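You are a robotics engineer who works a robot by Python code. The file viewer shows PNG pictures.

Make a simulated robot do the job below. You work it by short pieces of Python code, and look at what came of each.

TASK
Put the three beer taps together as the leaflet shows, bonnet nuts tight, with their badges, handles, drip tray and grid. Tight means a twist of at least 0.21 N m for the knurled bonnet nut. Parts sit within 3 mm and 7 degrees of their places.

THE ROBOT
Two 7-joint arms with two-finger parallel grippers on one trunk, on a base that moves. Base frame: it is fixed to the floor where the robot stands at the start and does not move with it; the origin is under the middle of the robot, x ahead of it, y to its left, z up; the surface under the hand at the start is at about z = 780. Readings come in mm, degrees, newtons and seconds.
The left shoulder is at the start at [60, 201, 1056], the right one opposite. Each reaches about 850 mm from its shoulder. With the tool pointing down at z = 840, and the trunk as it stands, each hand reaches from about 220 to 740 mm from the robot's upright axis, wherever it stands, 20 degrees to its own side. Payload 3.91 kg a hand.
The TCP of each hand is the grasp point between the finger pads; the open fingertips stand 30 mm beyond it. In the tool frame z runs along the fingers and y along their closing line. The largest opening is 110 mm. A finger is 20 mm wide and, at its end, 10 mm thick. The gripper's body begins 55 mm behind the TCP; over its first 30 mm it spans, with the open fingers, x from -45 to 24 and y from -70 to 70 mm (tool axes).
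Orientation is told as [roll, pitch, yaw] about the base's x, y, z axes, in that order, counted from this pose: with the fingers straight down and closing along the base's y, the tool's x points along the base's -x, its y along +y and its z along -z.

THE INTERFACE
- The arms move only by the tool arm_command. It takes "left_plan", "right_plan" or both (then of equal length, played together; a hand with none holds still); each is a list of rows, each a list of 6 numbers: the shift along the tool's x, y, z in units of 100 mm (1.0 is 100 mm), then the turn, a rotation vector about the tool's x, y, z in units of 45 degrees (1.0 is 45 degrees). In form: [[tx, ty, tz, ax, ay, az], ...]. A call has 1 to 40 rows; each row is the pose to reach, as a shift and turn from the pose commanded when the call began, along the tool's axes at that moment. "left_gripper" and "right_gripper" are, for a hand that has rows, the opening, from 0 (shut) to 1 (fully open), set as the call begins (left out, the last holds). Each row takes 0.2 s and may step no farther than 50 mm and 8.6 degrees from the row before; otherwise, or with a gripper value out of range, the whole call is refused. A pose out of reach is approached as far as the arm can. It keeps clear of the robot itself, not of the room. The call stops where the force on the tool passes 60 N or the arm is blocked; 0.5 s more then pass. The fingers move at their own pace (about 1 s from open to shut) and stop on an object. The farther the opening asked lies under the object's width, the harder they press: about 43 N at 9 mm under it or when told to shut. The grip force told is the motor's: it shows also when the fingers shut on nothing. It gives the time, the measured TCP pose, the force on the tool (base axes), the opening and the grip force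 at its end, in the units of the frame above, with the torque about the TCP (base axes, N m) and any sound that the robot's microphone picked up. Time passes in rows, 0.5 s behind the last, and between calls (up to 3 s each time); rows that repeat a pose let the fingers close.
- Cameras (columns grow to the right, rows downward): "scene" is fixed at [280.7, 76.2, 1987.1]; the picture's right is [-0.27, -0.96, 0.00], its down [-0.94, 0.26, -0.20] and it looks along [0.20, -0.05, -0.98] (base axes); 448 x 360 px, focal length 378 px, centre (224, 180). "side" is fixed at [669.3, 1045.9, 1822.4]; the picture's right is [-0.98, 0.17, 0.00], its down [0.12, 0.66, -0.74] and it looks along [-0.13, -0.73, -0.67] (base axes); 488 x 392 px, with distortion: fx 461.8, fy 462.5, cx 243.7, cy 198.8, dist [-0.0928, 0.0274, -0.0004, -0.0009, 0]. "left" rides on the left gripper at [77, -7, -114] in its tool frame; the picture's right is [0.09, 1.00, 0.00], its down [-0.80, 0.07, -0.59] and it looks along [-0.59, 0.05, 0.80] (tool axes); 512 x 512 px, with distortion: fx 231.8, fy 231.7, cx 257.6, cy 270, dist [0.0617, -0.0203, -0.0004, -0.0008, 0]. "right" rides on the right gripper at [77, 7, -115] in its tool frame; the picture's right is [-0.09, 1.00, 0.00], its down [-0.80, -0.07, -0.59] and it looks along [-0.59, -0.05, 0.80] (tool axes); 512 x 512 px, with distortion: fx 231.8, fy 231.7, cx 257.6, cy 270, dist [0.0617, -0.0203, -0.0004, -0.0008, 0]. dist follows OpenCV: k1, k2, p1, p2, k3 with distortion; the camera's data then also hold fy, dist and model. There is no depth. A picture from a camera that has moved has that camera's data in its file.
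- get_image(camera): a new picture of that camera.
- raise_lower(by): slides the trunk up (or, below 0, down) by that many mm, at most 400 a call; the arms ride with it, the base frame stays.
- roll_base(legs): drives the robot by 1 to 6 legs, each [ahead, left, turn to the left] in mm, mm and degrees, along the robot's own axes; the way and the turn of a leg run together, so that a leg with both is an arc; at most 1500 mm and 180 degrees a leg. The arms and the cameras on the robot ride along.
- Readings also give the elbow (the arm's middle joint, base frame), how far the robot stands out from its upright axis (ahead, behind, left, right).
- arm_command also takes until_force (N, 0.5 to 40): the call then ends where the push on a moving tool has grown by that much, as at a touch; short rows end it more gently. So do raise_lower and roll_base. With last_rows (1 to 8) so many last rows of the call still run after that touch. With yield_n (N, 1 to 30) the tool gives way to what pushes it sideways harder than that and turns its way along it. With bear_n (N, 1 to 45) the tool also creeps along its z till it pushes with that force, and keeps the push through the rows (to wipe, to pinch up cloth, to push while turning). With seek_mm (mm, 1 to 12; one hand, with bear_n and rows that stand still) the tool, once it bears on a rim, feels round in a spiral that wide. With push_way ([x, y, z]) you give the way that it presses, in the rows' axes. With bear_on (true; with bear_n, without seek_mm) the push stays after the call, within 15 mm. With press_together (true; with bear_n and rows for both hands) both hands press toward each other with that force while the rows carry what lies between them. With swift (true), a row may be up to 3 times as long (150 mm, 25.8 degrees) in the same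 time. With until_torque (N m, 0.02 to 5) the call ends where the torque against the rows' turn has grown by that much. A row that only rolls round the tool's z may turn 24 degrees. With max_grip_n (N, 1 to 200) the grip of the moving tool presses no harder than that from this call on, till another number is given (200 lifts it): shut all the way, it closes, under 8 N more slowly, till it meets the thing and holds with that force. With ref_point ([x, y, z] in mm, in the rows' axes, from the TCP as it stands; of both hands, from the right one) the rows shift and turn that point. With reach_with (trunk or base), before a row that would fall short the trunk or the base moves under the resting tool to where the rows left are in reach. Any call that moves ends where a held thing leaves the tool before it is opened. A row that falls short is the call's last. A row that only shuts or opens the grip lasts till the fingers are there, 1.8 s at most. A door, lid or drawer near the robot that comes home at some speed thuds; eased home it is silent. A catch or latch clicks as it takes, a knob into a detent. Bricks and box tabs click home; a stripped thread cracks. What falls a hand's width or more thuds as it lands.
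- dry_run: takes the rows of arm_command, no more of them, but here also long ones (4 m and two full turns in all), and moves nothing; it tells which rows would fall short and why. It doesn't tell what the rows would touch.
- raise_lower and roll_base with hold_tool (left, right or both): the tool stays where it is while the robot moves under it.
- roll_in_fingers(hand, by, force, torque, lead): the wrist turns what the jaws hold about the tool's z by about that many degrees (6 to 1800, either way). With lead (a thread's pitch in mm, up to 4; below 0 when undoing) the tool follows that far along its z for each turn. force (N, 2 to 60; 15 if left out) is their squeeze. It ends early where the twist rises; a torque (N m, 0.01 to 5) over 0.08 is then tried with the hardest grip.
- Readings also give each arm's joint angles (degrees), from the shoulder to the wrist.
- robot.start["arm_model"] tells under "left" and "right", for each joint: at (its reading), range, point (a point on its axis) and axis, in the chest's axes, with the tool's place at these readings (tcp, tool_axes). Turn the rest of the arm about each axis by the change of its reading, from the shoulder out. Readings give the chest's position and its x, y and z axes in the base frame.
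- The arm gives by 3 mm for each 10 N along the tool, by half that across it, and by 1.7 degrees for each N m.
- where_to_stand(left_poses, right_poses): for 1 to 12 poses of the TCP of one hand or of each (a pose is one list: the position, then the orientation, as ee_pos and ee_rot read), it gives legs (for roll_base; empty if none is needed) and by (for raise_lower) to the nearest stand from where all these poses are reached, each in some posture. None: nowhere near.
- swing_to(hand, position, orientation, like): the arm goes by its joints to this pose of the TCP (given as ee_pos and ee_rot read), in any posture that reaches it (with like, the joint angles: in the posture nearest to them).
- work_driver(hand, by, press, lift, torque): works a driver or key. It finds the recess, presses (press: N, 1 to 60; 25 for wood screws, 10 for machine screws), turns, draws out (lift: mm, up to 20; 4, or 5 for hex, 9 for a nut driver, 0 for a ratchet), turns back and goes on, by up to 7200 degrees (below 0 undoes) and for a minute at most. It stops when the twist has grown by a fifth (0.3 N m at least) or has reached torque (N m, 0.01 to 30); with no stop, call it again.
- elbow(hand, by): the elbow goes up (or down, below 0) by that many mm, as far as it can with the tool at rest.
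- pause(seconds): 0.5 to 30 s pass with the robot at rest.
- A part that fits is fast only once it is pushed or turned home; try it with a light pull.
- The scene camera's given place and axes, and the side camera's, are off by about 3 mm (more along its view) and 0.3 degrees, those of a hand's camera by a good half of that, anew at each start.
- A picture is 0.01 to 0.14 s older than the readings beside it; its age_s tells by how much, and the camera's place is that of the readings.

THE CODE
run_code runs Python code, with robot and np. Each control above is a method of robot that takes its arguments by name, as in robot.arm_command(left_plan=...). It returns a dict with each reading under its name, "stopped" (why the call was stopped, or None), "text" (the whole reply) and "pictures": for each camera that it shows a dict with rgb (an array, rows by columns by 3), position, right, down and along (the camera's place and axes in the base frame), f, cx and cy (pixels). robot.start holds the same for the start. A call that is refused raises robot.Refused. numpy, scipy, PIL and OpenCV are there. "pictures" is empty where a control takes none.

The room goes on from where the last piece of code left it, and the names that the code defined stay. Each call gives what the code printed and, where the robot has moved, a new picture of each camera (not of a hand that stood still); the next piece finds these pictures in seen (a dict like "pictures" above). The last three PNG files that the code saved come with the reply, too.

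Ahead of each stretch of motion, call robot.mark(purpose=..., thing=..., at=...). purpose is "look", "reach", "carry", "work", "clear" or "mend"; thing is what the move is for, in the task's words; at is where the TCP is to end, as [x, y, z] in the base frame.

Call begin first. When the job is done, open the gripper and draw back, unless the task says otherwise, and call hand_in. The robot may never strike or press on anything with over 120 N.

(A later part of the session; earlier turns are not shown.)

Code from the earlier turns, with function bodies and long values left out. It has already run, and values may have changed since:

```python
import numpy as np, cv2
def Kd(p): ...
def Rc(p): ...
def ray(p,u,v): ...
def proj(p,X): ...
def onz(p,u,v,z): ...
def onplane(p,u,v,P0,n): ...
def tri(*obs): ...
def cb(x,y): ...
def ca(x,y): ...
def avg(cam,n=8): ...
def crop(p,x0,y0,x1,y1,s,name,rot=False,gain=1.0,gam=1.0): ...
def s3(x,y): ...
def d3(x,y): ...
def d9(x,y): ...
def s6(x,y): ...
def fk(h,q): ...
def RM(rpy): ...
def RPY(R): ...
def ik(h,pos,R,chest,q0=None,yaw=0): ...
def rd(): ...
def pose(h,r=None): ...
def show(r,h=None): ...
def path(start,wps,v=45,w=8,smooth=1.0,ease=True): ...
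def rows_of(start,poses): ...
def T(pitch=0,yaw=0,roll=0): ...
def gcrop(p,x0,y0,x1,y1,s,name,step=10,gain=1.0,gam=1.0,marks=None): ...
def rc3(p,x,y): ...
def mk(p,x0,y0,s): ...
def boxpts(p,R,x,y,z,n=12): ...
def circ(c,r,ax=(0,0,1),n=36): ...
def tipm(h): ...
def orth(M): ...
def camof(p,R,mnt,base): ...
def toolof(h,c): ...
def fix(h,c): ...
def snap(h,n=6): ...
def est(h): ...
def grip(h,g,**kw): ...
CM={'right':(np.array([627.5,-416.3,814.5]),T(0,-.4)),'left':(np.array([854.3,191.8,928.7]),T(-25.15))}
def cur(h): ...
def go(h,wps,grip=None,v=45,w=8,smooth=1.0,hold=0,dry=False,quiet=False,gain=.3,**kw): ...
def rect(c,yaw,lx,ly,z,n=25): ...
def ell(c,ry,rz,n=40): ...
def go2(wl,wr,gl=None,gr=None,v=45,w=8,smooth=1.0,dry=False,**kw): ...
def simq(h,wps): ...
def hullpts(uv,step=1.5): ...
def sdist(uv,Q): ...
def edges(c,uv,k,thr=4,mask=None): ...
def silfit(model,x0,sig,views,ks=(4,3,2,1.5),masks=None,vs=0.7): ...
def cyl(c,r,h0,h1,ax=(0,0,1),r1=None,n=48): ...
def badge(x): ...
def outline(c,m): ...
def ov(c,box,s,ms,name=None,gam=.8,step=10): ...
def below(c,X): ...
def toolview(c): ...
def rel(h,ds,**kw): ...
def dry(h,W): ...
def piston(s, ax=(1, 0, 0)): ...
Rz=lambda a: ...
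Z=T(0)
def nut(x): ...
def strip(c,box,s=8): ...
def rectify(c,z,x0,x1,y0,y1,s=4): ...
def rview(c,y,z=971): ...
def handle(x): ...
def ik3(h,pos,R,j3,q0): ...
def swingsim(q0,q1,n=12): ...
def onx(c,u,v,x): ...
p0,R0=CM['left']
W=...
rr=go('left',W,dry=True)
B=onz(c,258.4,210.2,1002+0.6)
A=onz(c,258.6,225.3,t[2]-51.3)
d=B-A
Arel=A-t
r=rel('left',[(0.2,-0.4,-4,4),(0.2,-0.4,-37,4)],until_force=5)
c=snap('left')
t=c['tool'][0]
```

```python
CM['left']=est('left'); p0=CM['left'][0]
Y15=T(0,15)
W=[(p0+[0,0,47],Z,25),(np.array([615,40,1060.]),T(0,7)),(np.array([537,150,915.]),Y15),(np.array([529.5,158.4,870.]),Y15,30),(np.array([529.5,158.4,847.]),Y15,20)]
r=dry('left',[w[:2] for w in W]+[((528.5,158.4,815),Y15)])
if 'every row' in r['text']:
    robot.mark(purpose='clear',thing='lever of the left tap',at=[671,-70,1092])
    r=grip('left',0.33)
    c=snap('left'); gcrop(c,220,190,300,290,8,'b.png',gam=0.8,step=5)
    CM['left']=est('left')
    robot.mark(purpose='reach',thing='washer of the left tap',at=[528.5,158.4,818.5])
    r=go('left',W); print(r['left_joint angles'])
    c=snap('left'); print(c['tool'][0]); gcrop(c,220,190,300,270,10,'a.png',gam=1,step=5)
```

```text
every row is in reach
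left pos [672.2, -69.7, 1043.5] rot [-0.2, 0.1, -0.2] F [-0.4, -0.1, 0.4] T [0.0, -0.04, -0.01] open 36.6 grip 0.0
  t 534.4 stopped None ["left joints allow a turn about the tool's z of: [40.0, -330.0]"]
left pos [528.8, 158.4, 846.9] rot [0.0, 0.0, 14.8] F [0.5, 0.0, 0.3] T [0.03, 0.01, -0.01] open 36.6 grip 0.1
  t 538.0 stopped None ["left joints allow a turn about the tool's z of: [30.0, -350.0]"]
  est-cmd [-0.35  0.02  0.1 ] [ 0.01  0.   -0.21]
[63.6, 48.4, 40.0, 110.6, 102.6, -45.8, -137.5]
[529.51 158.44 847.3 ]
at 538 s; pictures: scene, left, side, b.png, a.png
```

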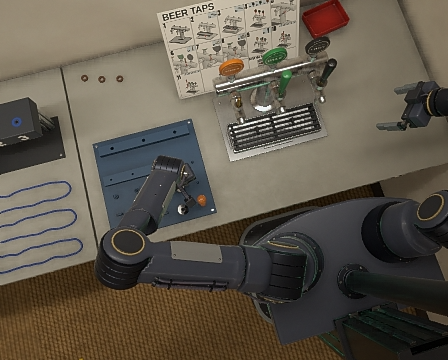

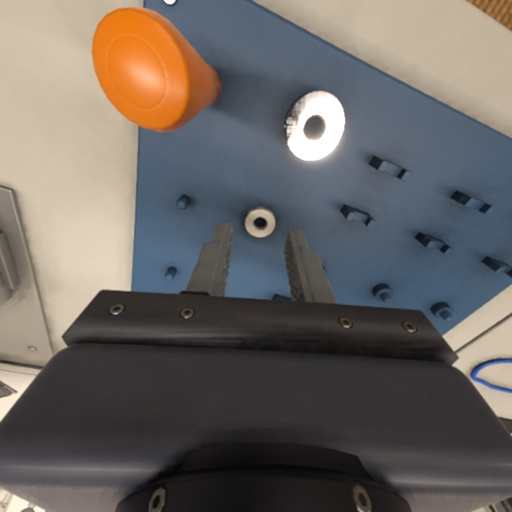

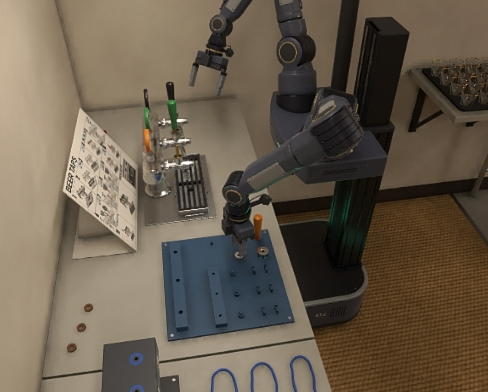

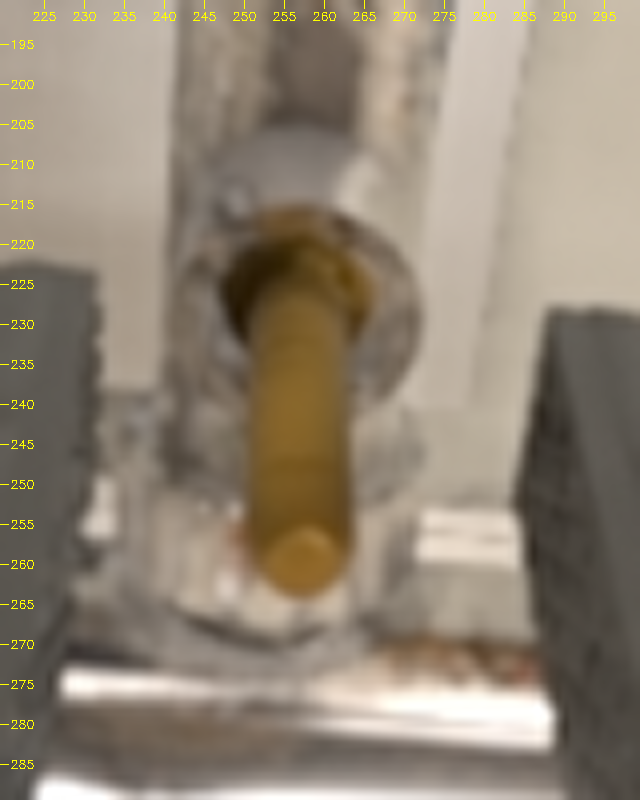

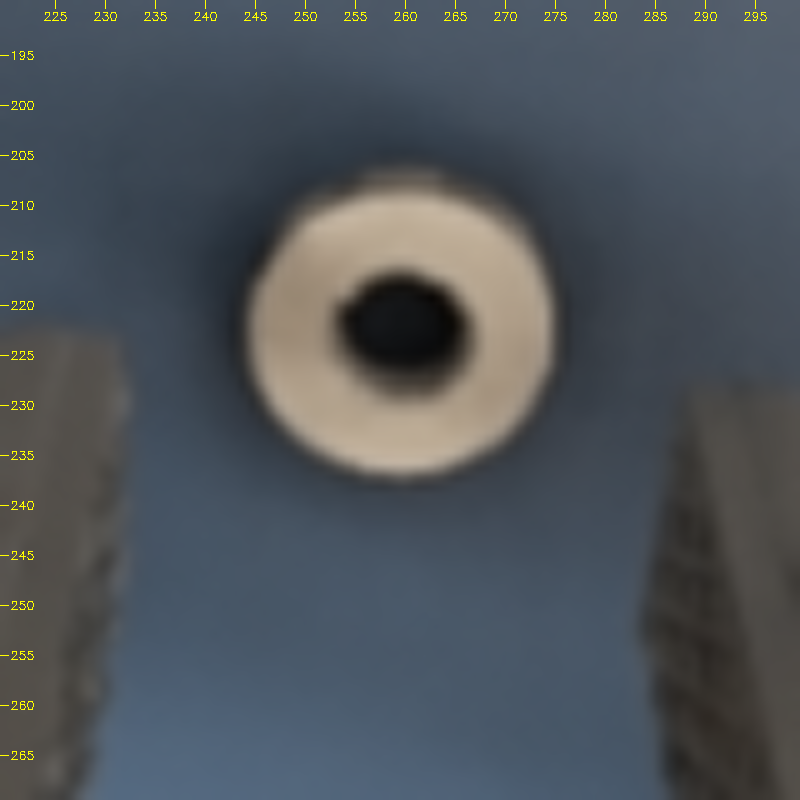

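```python
t=c['tool'][0]; d=onz(c,259.7,222.9,791.5)-t; print(d)
r=rel('left',[(0.5*d[0],0.5*d[1],-6,8),(0.5*d[0],0.5*d[1],-22,10),(0.5*d[0],0.5*d[1],-34,3)],until_force=3)
c=snap('left'); t=c['tool'][0]; print(t); gcrop(c,220,200,300,280,10,'a.png',gam=1,step=5)
```

```text
[ -0.1    1.08 -55.8 ]
left pos [528.6, 156.6, 818.1] rot [0.0, 0.0, 14.8] F [-0.1, -0.1, 0.4] T [-0.01, 0.02, 0.0] open 36.6 grip 0.1
  t 540.4 stopped stopped in row 8 (left hand): the force on the tool changed by as much as was asked; the commanded pose now lies on the row's line, as far along as the tool got ["left joints allow a turn about the tool's z of: [30.0, -350.0]", "stopped in row 8 (left hand): the force on the tool changed by as much as was asked; the commanded pose now lies on the row's line, as far along as the tool got"]
  est-cmd [-0.66 -2.3   5.65] [-0.03 -0.05  0.04]
[528.28 156.73 819.41]
at 540 s; pictures: scene, left, side, a.png
```

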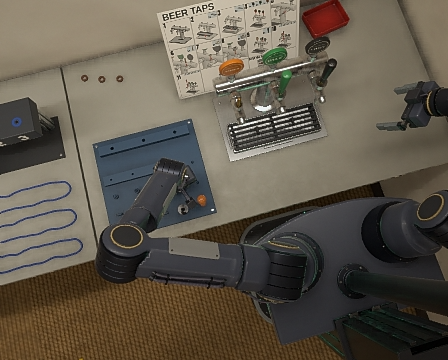

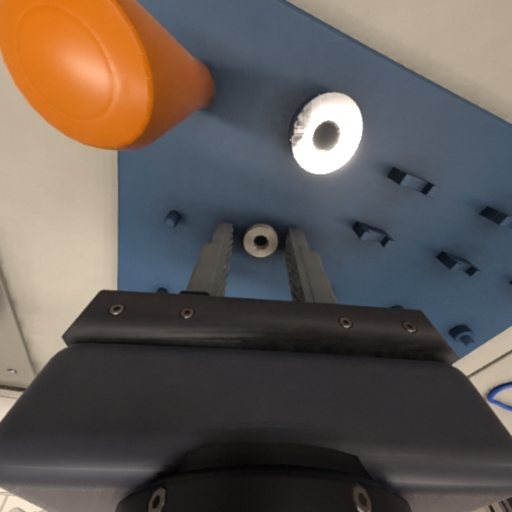

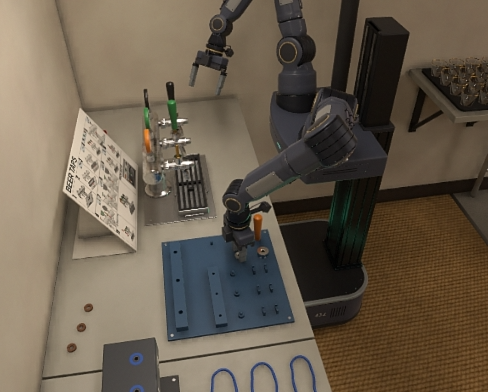

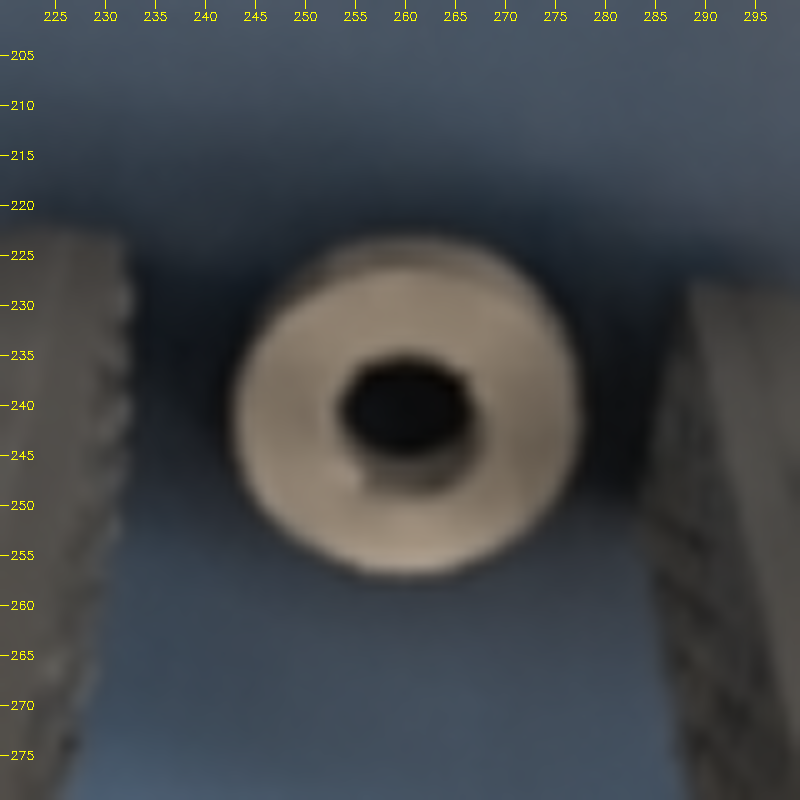

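```python
r=grip('left',0.0,max_grip_n=25)
c=snap('left'); gcrop(c,220,200,300,280,10,'b.png',gam=1,step=5)
if 20.5<r['left_opening']<23.5:
    CM['left']=est('left'); p0,R0=CM['left']
    robot.mark(purpose='carry',thing='washer of the left tap',at=[671.4,-70.5,1032.6])
    W=[(p0+[0,0,25],R0,20),(np.array([560,130,940.]),T(0,12)),(np.array([630,20,1080.]),T(0,5)),(np.array([667,-55,1102.]),Z),(np.array([671.4,-70.3,1088.]),Z,15)]
    r=go('left',W); print(r['left_joint angles'])
    c=snap('left'); print(c['tool'][0]); gcrop(c,225,190,295,270,11,'a.png',gam=.9,step=5)
```

```text
left pos [529.6, 158.0, 818.3] rot [0.3, 0.0, 14.9] F [-0.7, -0.2, 1.9] T [0.01, 0.0, 0.04] open 22.4 grip 25.4
  t 541.6 stopped None ["left joints allow a turn about the tool's z of: [30.0, -350.0]"]
left pos [671.8, -71.1, 1089.5] rot [0.2, -0.1, 0.3] F [1.4, -0.6, -0.3] T [0.01, -0.02, -0.02] open 22.4 grip 25.0
  t 545.2 stopped None ["left joints allow a turn about the tool's z of: [40.0, -330.0]"]
  est-cmd [0.84 0.15 1.4 ] [ 0.19 -0.08  0.32]
[21.8, 44.9, 55.3, 85.2, 126.2, -83.2, -137.6]
[ 672.67  -69.21 1089.3 ]
at 545 s; pictures: scene, left, side, b.png, a.png
```

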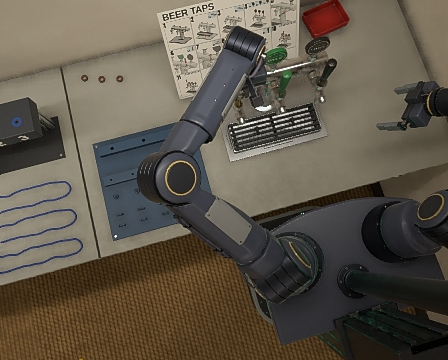

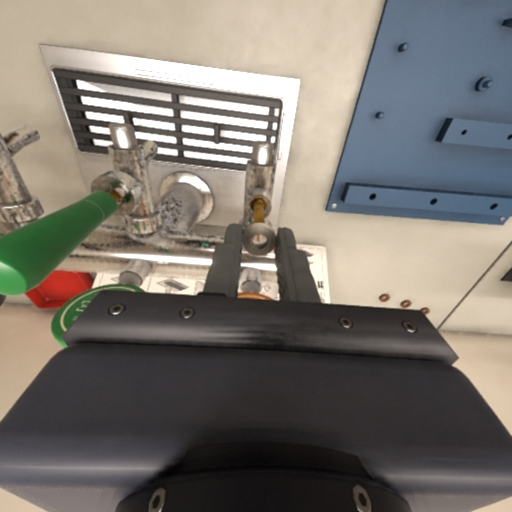

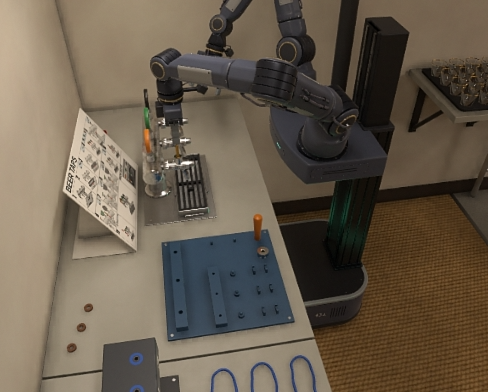

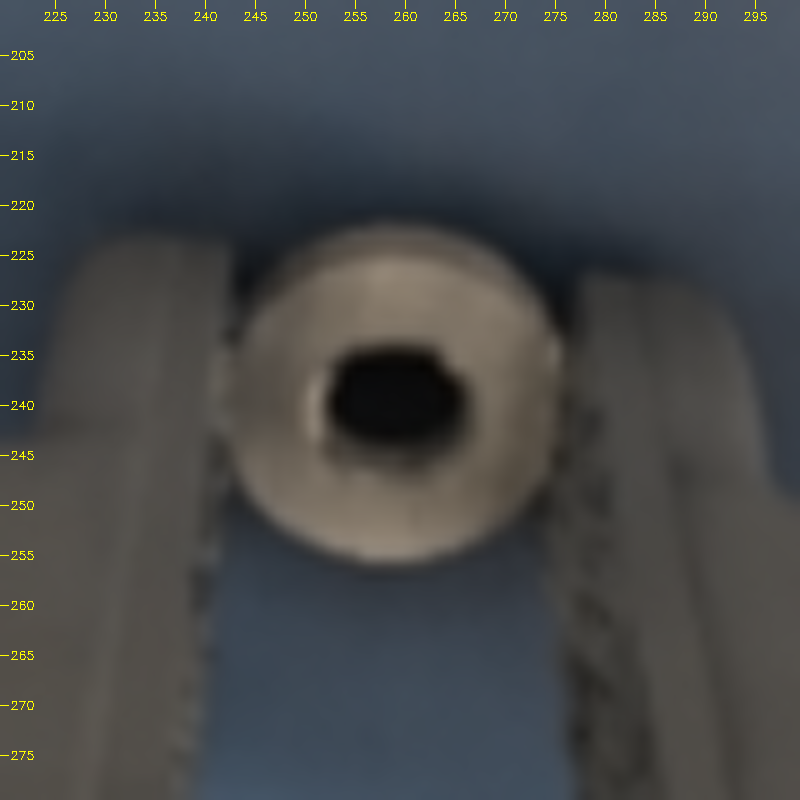

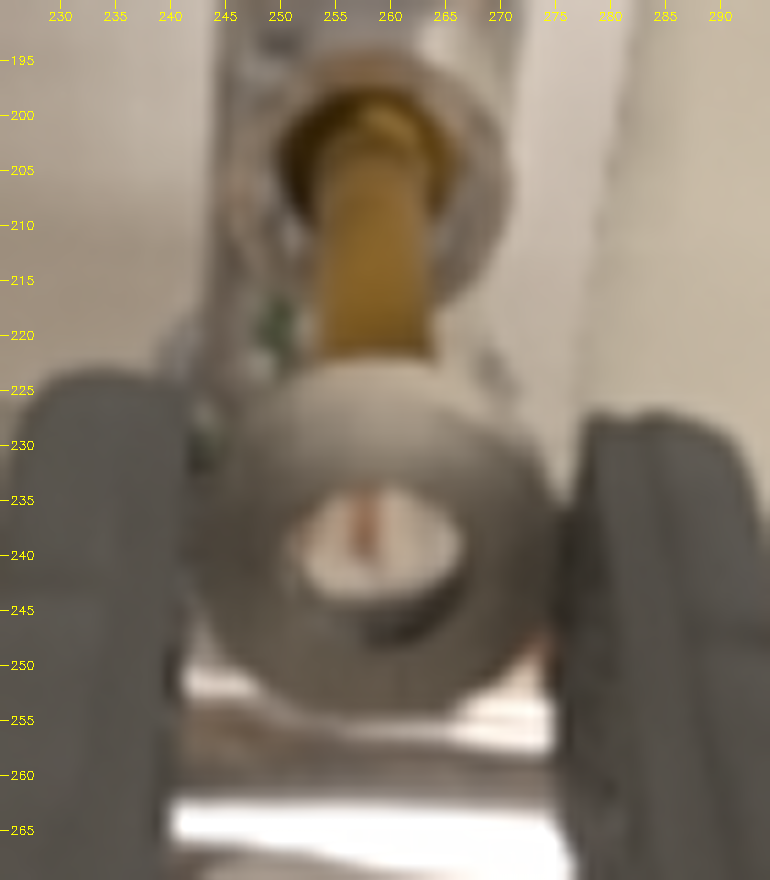

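```python
tv=toolview(c); z0=(c['tool'][0][2]+r['left_ee_pos'][2])/2
e=onz(tv,258.2,194.2,1002-z0); s=onz(tv,258.7,220,1032-z0); h=onz(tv,258.8,240.5,-26.5); print(e,s,h)
dx=e[0]+10.6-h[0]; dy=s[1]-h[1]; print(dx,dy)
r=rel('left',[(0.6*dx,0.6*dy,-12,6)],until_force=3)
c=snap('left'); print(c['tool'][0]); gcrop(c,225,190,295,270,11,'a.png',gam=.9,step=5)
```

```text
[-11.8  -1.1 -87.4] [ -1.49   0.11 -57.4 ] [ -0.24   0.14 -26.5 ]
-0.96745634982687 -0.028755619126247467
left pos [669.8, -69.6, 1076.0] rot [0.2, -0.1, 0.3] F [0.1, 0.9, 0.2] T [-0.01, 0.02, -0.01] open 22.4 grip 25.2
  t 546.3 stopped None ["left joints allow a turn about the tool's z of: [40.0, -330.0]"]
  est-cmd [-1.42  0.04 -0.87] [-0.03 -0.02 -0.05]
[ 670.68  -70.67 1077.05]
at 546 s; pictures: scene, left, side, a.png
```

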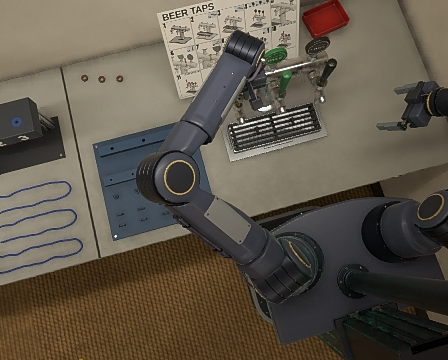

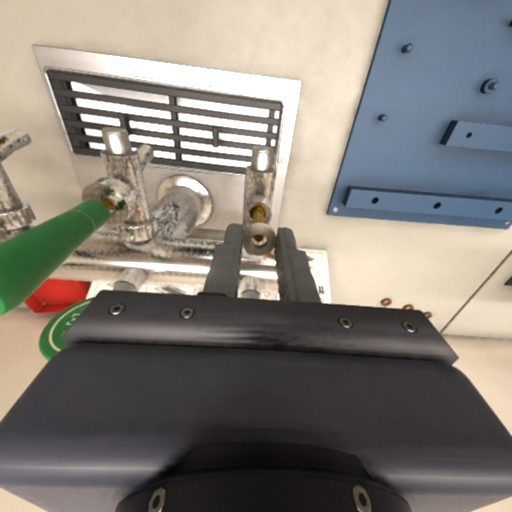

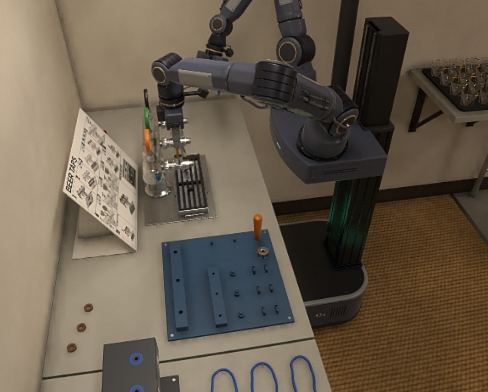

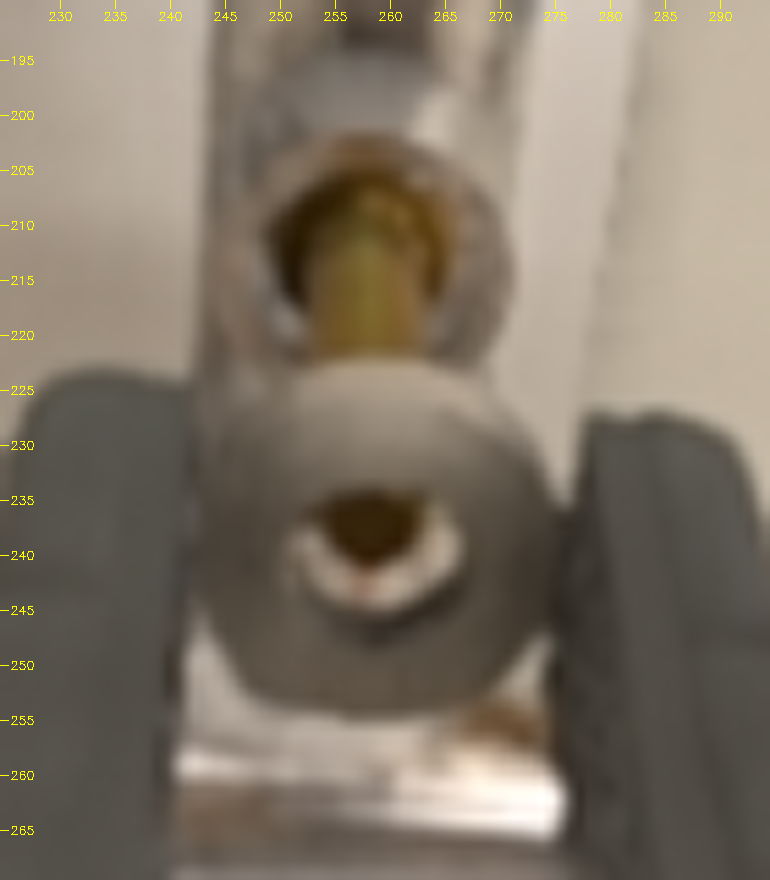

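```python
r=rel('left',[(0.3,-0.2,-2,2),(0.3,-0.2,-12,3),(0.3,-0.2,-38,6),(0.3,-0.2,-50,3)],until_force=4)
c=snap('left'); print(c['tool'][0]); gcrop(c,225,200,295,290,10,'a.png',gam=.9,step=5)
```

```text
left pos [670.0, -70.2, 1032.5] rot [0.2, -0.1, 0.3] F [-0.2, 0.5, -1.8] T [-0.05, -0.01, -0.01] open 22.4 grip 25.1
  t 549.7 stopped stopped in row 14 (left hand): the force on the tool changed by as much as was asked; the commanded pose now lies on the row's line, as far along as the tool got ["left joints allow a turn about the tool's z of: [40.0, -330.0]", "stopped in row 14 (left hand): the force on the tool changed by as much as was asked; the commanded pose now lies on the row's line, as far along as the tool got"]
  est-cmd [-0.41  0.16  6.16] [-0.05  0.03  0.04]
[ 670.26  -70.15 1032.87]
at 550 s; pictures: scene, left, side, a.png
```

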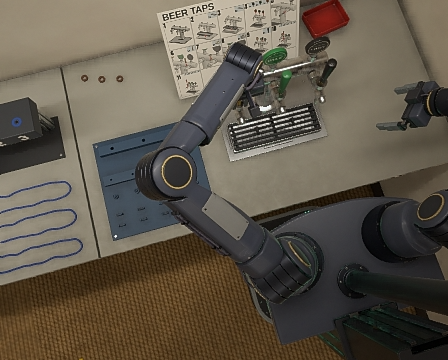

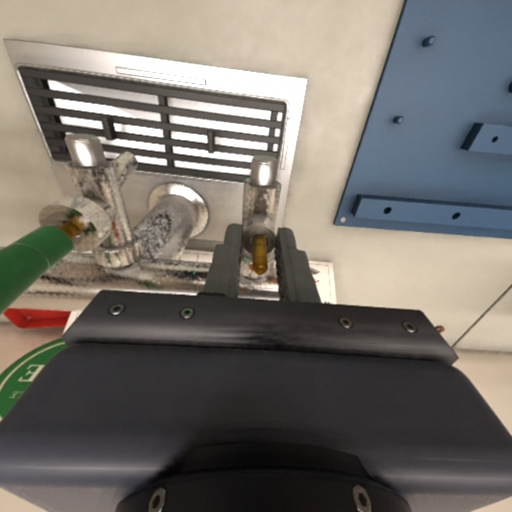

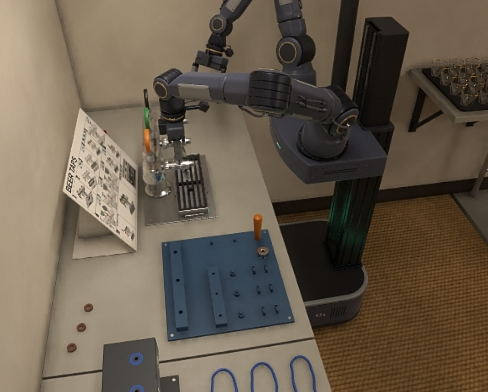

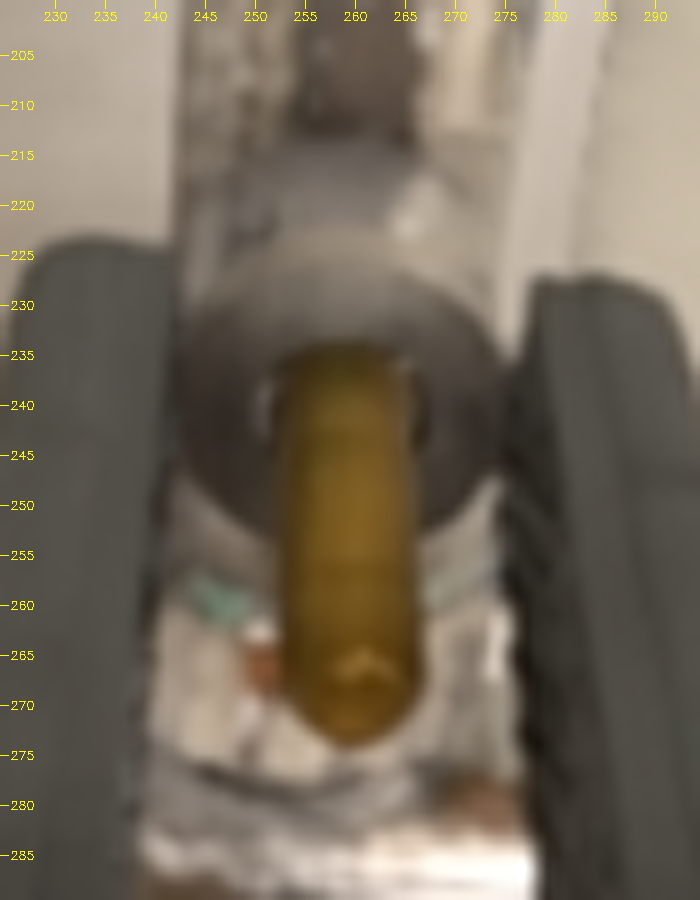

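```python
CM['left']=est('left'); p0=CM['left'][0]; Ry=T(0,60)
W=[(p0+[0,0,56],Z,25),(np.array([600,35,1070.]),T(0,20)),(np.array([480,152,950.]),T(0,56)),(np.array([459,166,900.]),Ry,30),(np.array([458.2,166.5,855.]),Ry,22)]
r=dry('left',[w[:2] for w in W]+[((457.7,165.9,820),Ry),((457.7,165.9,900),Ry),((600,35,1070),T(0,20)),((671,-70,1092),Z)])
r2=go('left',W,dry=True)
if 'every row' in r['text'] and 'every row' in r2['text']:
    robot.mark(purpose='clear',thing='washer of the left tap',at=[670,-70,1088])
    r=grip('left',0.42)
    c=snap('left'); gcrop(c,225,200,295,290,10,'b.png',gam=.9,step=5)
    CM['left']=est('left')
    robot.mark(purpose='reach',thing='bonnet nut of the left tap',at=[457.7,165.9,822])
    r=go('left',W); print(r['left_joint angles'])
    c=snap('left'); print(c['tool'][0]); gcrop(c,220,185,300,265,10,'a.png',gam=1,step=5)
```

```text
every row is in reach
15 every row is in reach
left pos [669.3, -69.7, 1031.6] rot [0.2, 0.0, 0.3] F [-0.8, -0.4, -0.6] T [0.01, -0.04, 0.02] open 46.3 grip 0.2
  t 550.5 stopped None ["left joints allow a turn about the tool's z of: [40.0, -330.0]"]
left pos [459.9, 167.2, 851.0] rot [-0.1, 0.2, 59.8] F [0.0, 1.2, 0.0] T [0.03, 0.0, 0.01] open 46.3 grip 0.0
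  t 553.8 stopped None ["left joints allow a turn about the tool's z of: [80.0, -310.0]"]
  est-cmd [ 2.31  0.64 -3.92] [-0.25 -0.01 -0.23]
[64.7, 38.7, 28.6, 121.0, 103.6, -32.5, -94.7]
[461.12 167.07 851.17]
at 554 s; pictures: scene, left, side, b.png, a.png
```

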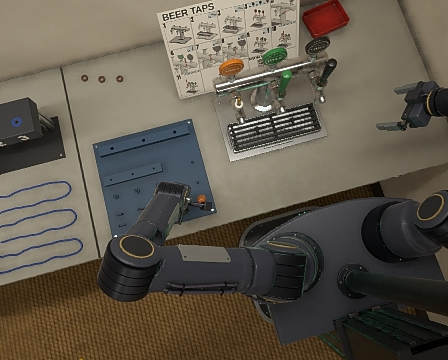

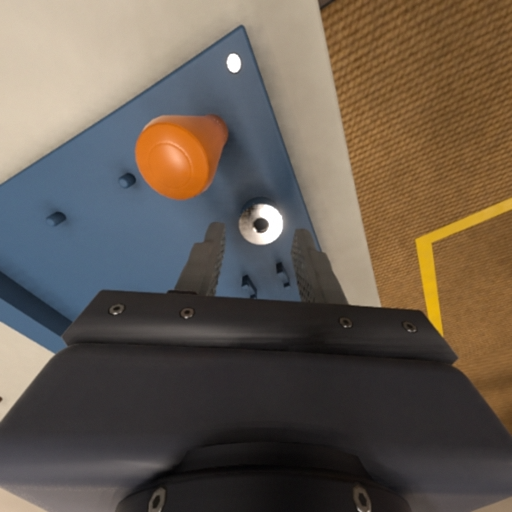

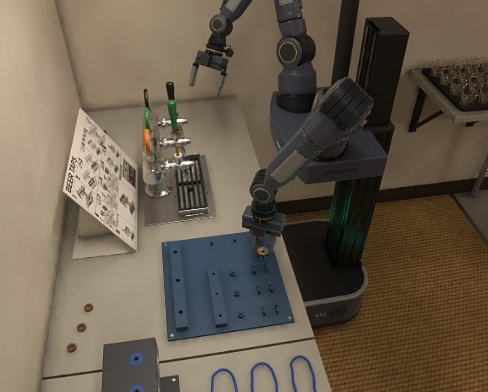

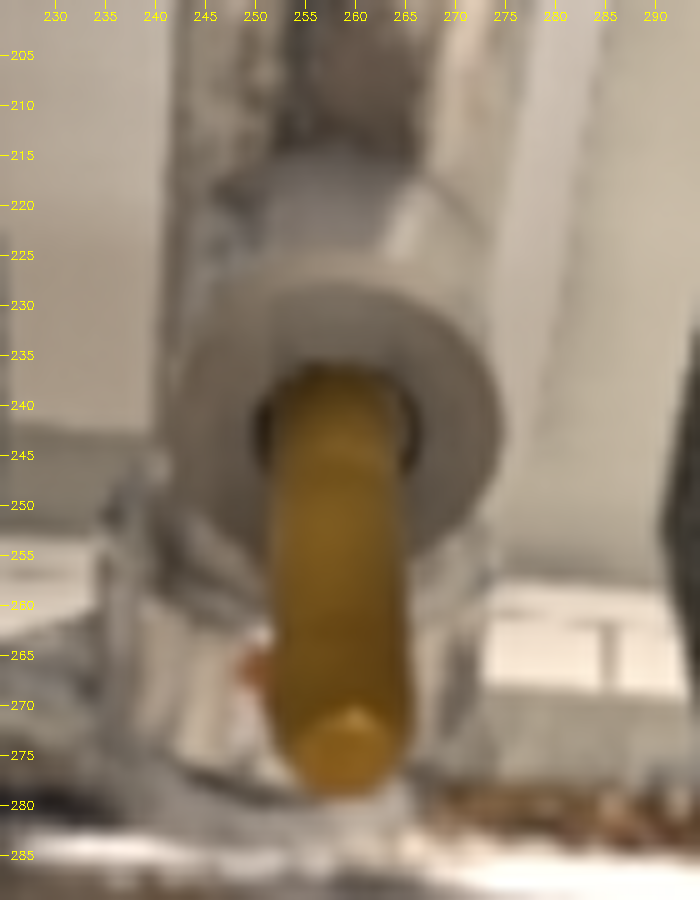

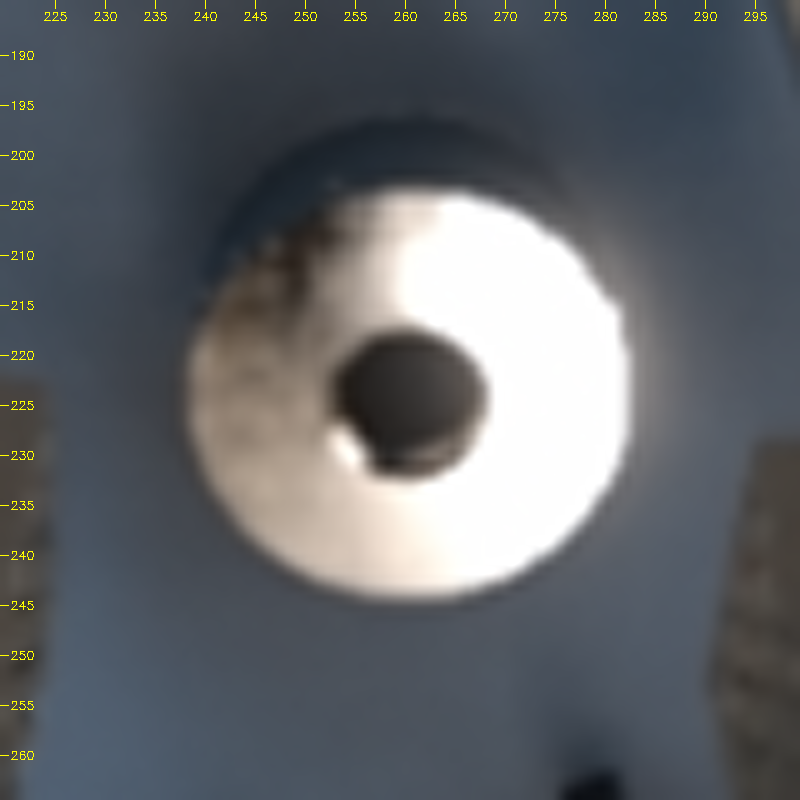

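```python
t=c['tool'][0]; d=onz(c,260.4,224.9,803.5)-t; print(d)
r=rel('left',[(0.7*d[0],0.7*d[1],-10,10),(0.7*d[0],0.7*d[1],-28.8,10)],until_force=4); print(r['left_joint angles'])
c=snap('left'); t=c['tool'][0]; print(t); gcrop(c,220,200,300,280,10,'a.png',gam=1,step=5,marks=[circ([t[0],t[1],803.5],16.5),circ([t[0],t[1],803.5],5.5)])
```

```text
[ -2.12  -1.3  -47.67]
left pos [459.6, 166.9, 823.9] rot [-0.1, 0.2, 59.8] F [-1.1, 0.3, -0.3] T [0.03, 0.04, 0.03] open 46.3 grip 0.0
  t 555.3 stopped None ["left joints allow a turn about the tool's z of: [80.0, -310.0]"]
  est-cmd [1.07 0.32 2.37] [0.03 0.02 0.01]
[63.1, 43.2, 25.1, 119.6, 97.0, -30.6, -89.4]
[460.6  166.2  825.41]
at 555 s; pictures: scene, left, side, a.png
```

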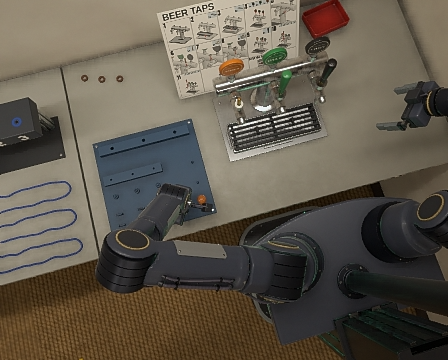

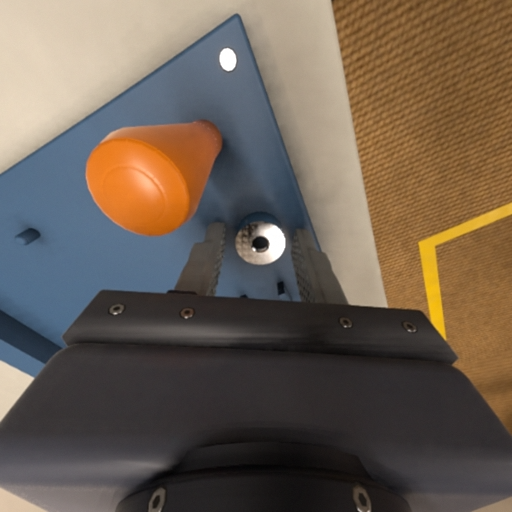

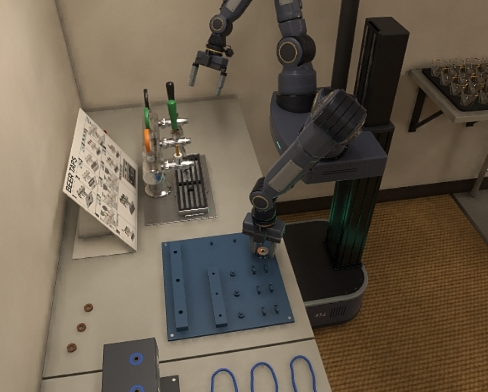

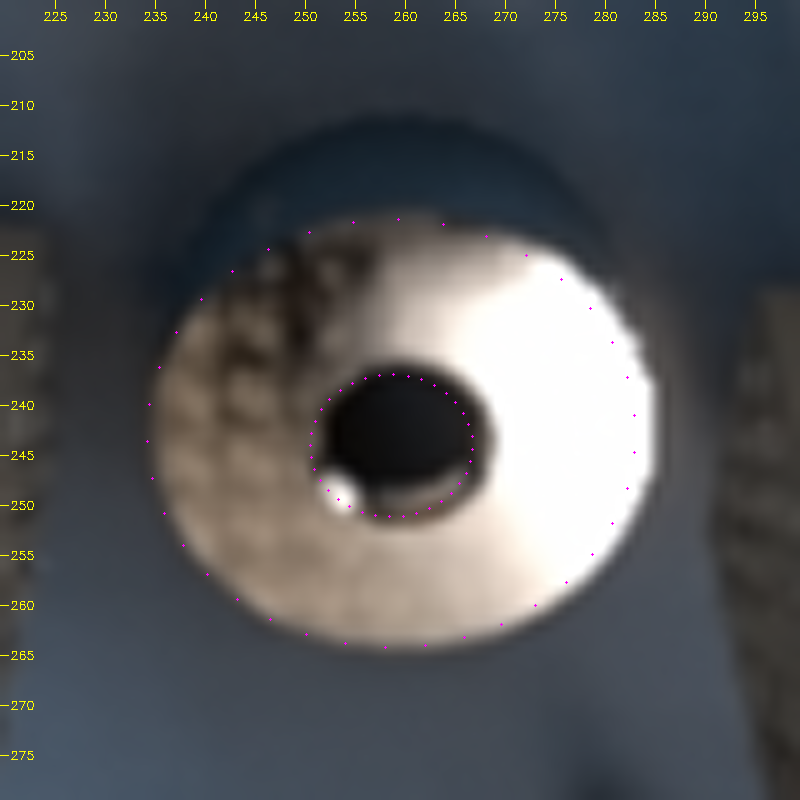

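```python
r=rel('left',[(-0.5,0,-2.3)],grip=0.0,hold=5,max_grip_n=30)
c=snap('left'); N3g=c; t=c['tool'][0]; print(t); gcrop(c,220,200,300,280,10,'b.png',gam=1,step=5,marks=[circ([t[0],t[1],803.5],16.5),circ([t[0],t[1],803.5],5.5)])
CM['left']=est('left'); p0,R0=CM['left']
W=[(p0+[0,0,20],R0,15),(p0+[2,2,70],R0,30),(np.array([490,150,960.]),T(0,52)),(np.array([610,30,1080.]),T(0,18)),(np.array([667,-55,1106.]),Z),(np.array([671,-70.3,1092.]),Z,15)]
rr=go('left',W,dry=True)
if 30.5<r['left_opening']<34 and 'every row' in rr['text']:
    robot.mark(purpose='carry',thing='bonnet nut of the left tap',at=[671.4,-70.5,1032.5])
    r=go('left',W); print(r['left_joint angles'])
    c=snap('left'); print(c['tool'][0]); gcrop(c,220,180,300,280,10,'a.png',gam=.9,step=5)
```

```text
left pos [458.3, 166.6, 823.7] rot [-0.1, 0.3, 59.8] F [-1.0, 0.3, 3.1] T [0.02, 0.04, -0.01] open 32.0 grip 28.7
  t 556.8 stopped None ["left joints allow a turn about the tool's z of: [80.0, -310.0]"]
  est-cmd [-1.25  0.57  1.19] [-0.09  0.04  0.02]
[458.4  167.64 823.39]
15 every row is in reach
left pos [668.8, -72.2, 1087.9] rot [0.1, 0.1, 0.0] F [-0.1, 0.1, -0.7] T [-0.01, -0.01, 0.03] open 32.0 grip 28.7
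  t 560.3 stopped None ["left joints allow a turn about the tool's z of: [40.0, -330.0]"]
  est-cmd [-1.82 -1.64 -3.54] [ 0.16  0.01 -0.04]
[21.6, 44.6, 55.0, 85.9, 126.4, -82.8, -137.5]
[ 669.55  -71.67 1089.03]
at 560 s; pictures: scene, left, side, b.png, a.png
```

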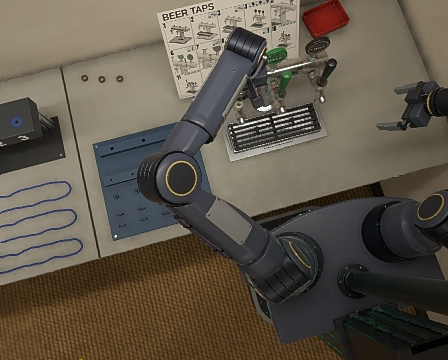

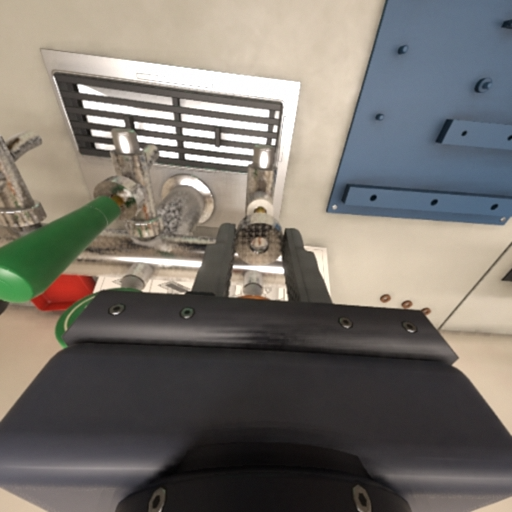

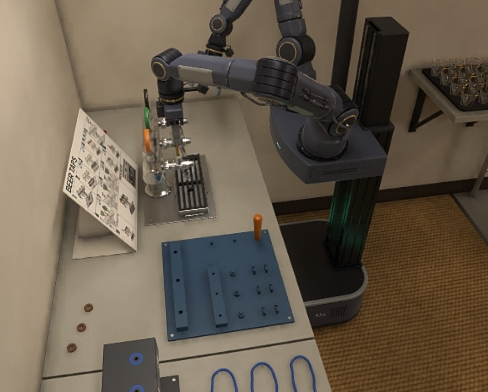

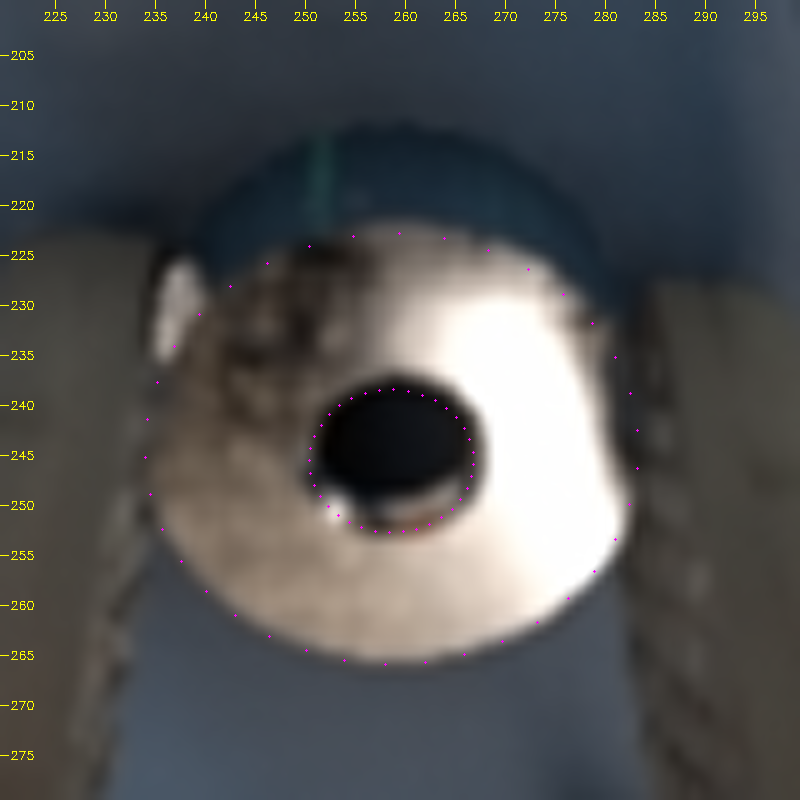

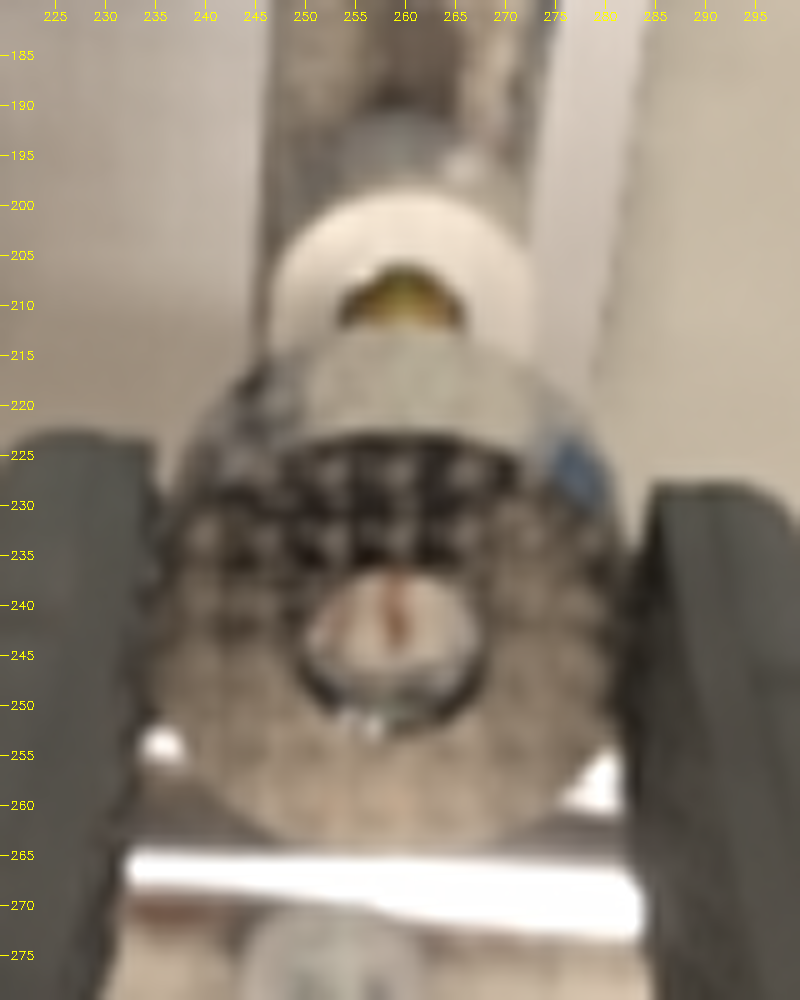

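```python
t=c['tool'][0]; Wc=onz(c,259.6,211.3,1006.5+0.5); Nc=onz(c,258.9,244.8,t[2]-19.6); d=Wc-Nc; print(t,Wc,Nc,d)
r=rel('left',[(0.7*d[0],0.7*d[1],-6,6),(0.7*d[0],0.7*d[1],-16,7)],until_force=3)
c=snap('left'); t=c['tool'][0]; print(t); Nc=onz(c,258.9,244.8,t[2]-19.6); N0=np.array([Nc[0],Nc[1],1006.5])
gcrop(c,230,170,290,265,11,'a.png',gam=.9,step=5,marks=[circ(N0,11.5),circ(N0,4.8),circ([Nc[0],Nc[1],1041.5],3.6),np.array([[Nc[0]-k,Nc[1]+s*13,971] for k in range(0,32,4) for s in (-1,1)])])
```

```text
[ 669.55  -71.67 1089.03] [ 670.95  -70.08 1007.  ] [ 668.75  -71.48 1069.43] [  2.2    1.4  -62.43]
left pos [671.2, -71.6, 1073.7] rot [0.0, 0.1, 0.0] F [0.4, 0.8, -1.3] T [0.0, 0.0, -0.04] open 32.0 grip 28.2
  t 561.5 stopped None ["left joints allow a turn about the tool's z of: [40.0, -330.0]"]
  est-cmd [ 1.18 -0.41  0.78] [-0.07  0.01  0.04]
[ 672.58  -71.13 1072.78]
at 561 s; pictures: scene, left, side, a.png
```

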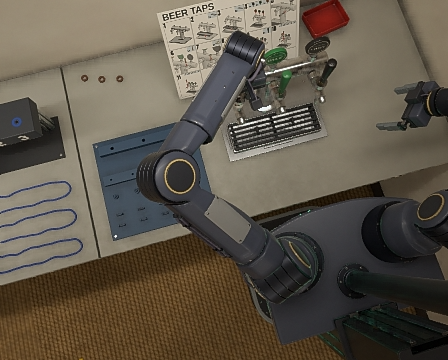

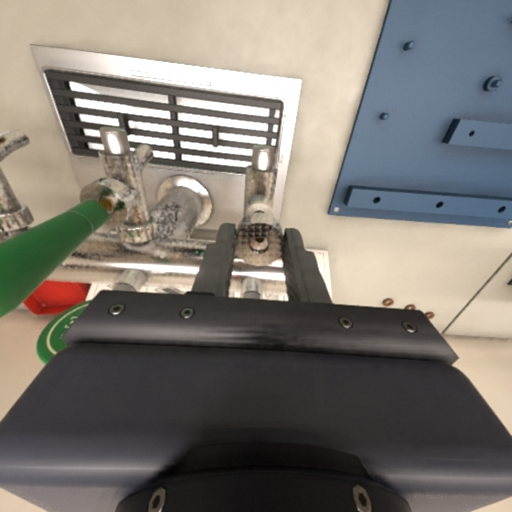

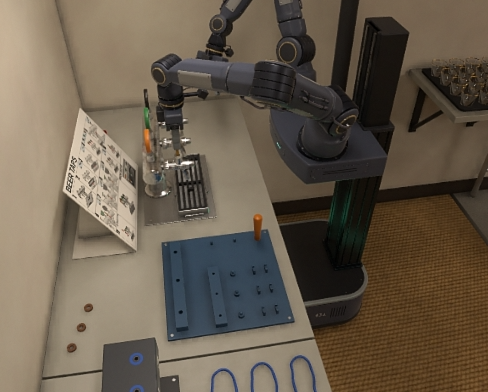

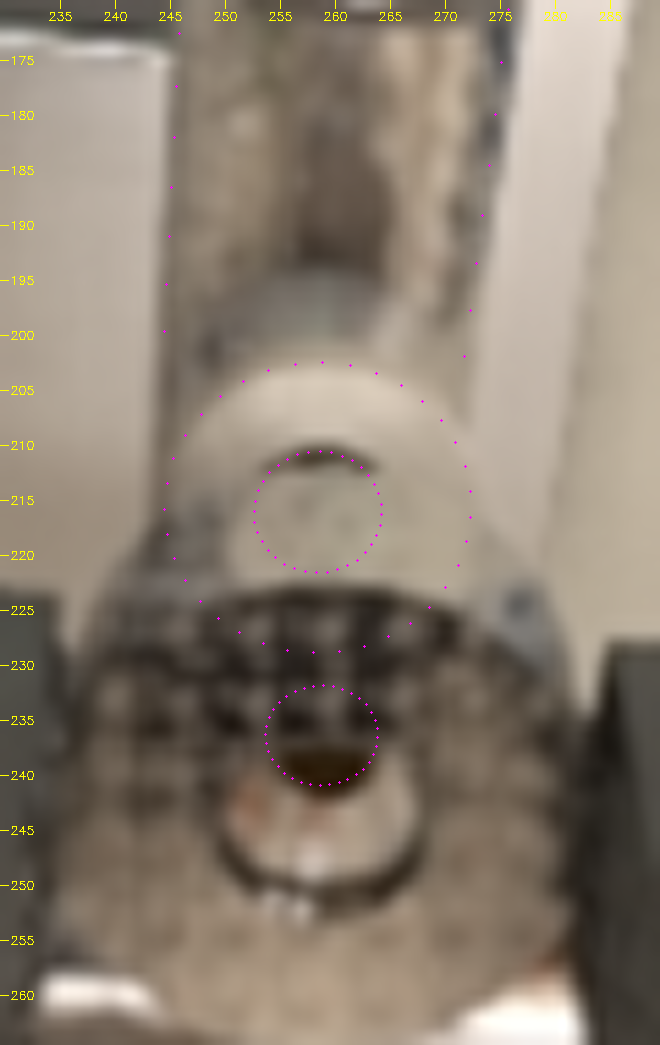

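```python
r=rel('left',[(-0.2,0.1,-28,6),(-0.2,0.1,-46,2.5)],until_force=4)
c=snap('left'); t=c['tool'][0]; print(t)
gcrop(c,220,170,300,290,8,'a.png',gam=.9,step=5)
```

```text
left pos [672.1, -69.4, 1033.3] rot [0.1, 0.0, 0.0] F [-0.9, 0.7, -0.7] T [0.04, -0.01, -0.02] open 32.0 grip 28.8
  t 564.6 stopped stopped in row 12 (left hand): the force on the tool changed by as much as was asked; the commanded pose now lies on the row's line, as far along as the tool got ["left joints allow a turn about the tool's z of: [40.0, -330.0]", "stopped in row 12 (left hand): the force on the tool changed by as much as was asked; the commanded pose now lies on the row's line, as far along as the tool got"]
  est-cmd [0.01 1.28 6.38] [ 0.08 -0.03  0.02]
[ 671.31  -70.58 1033.94]
at 565 s; pictures: scene, left, side, a.png
```

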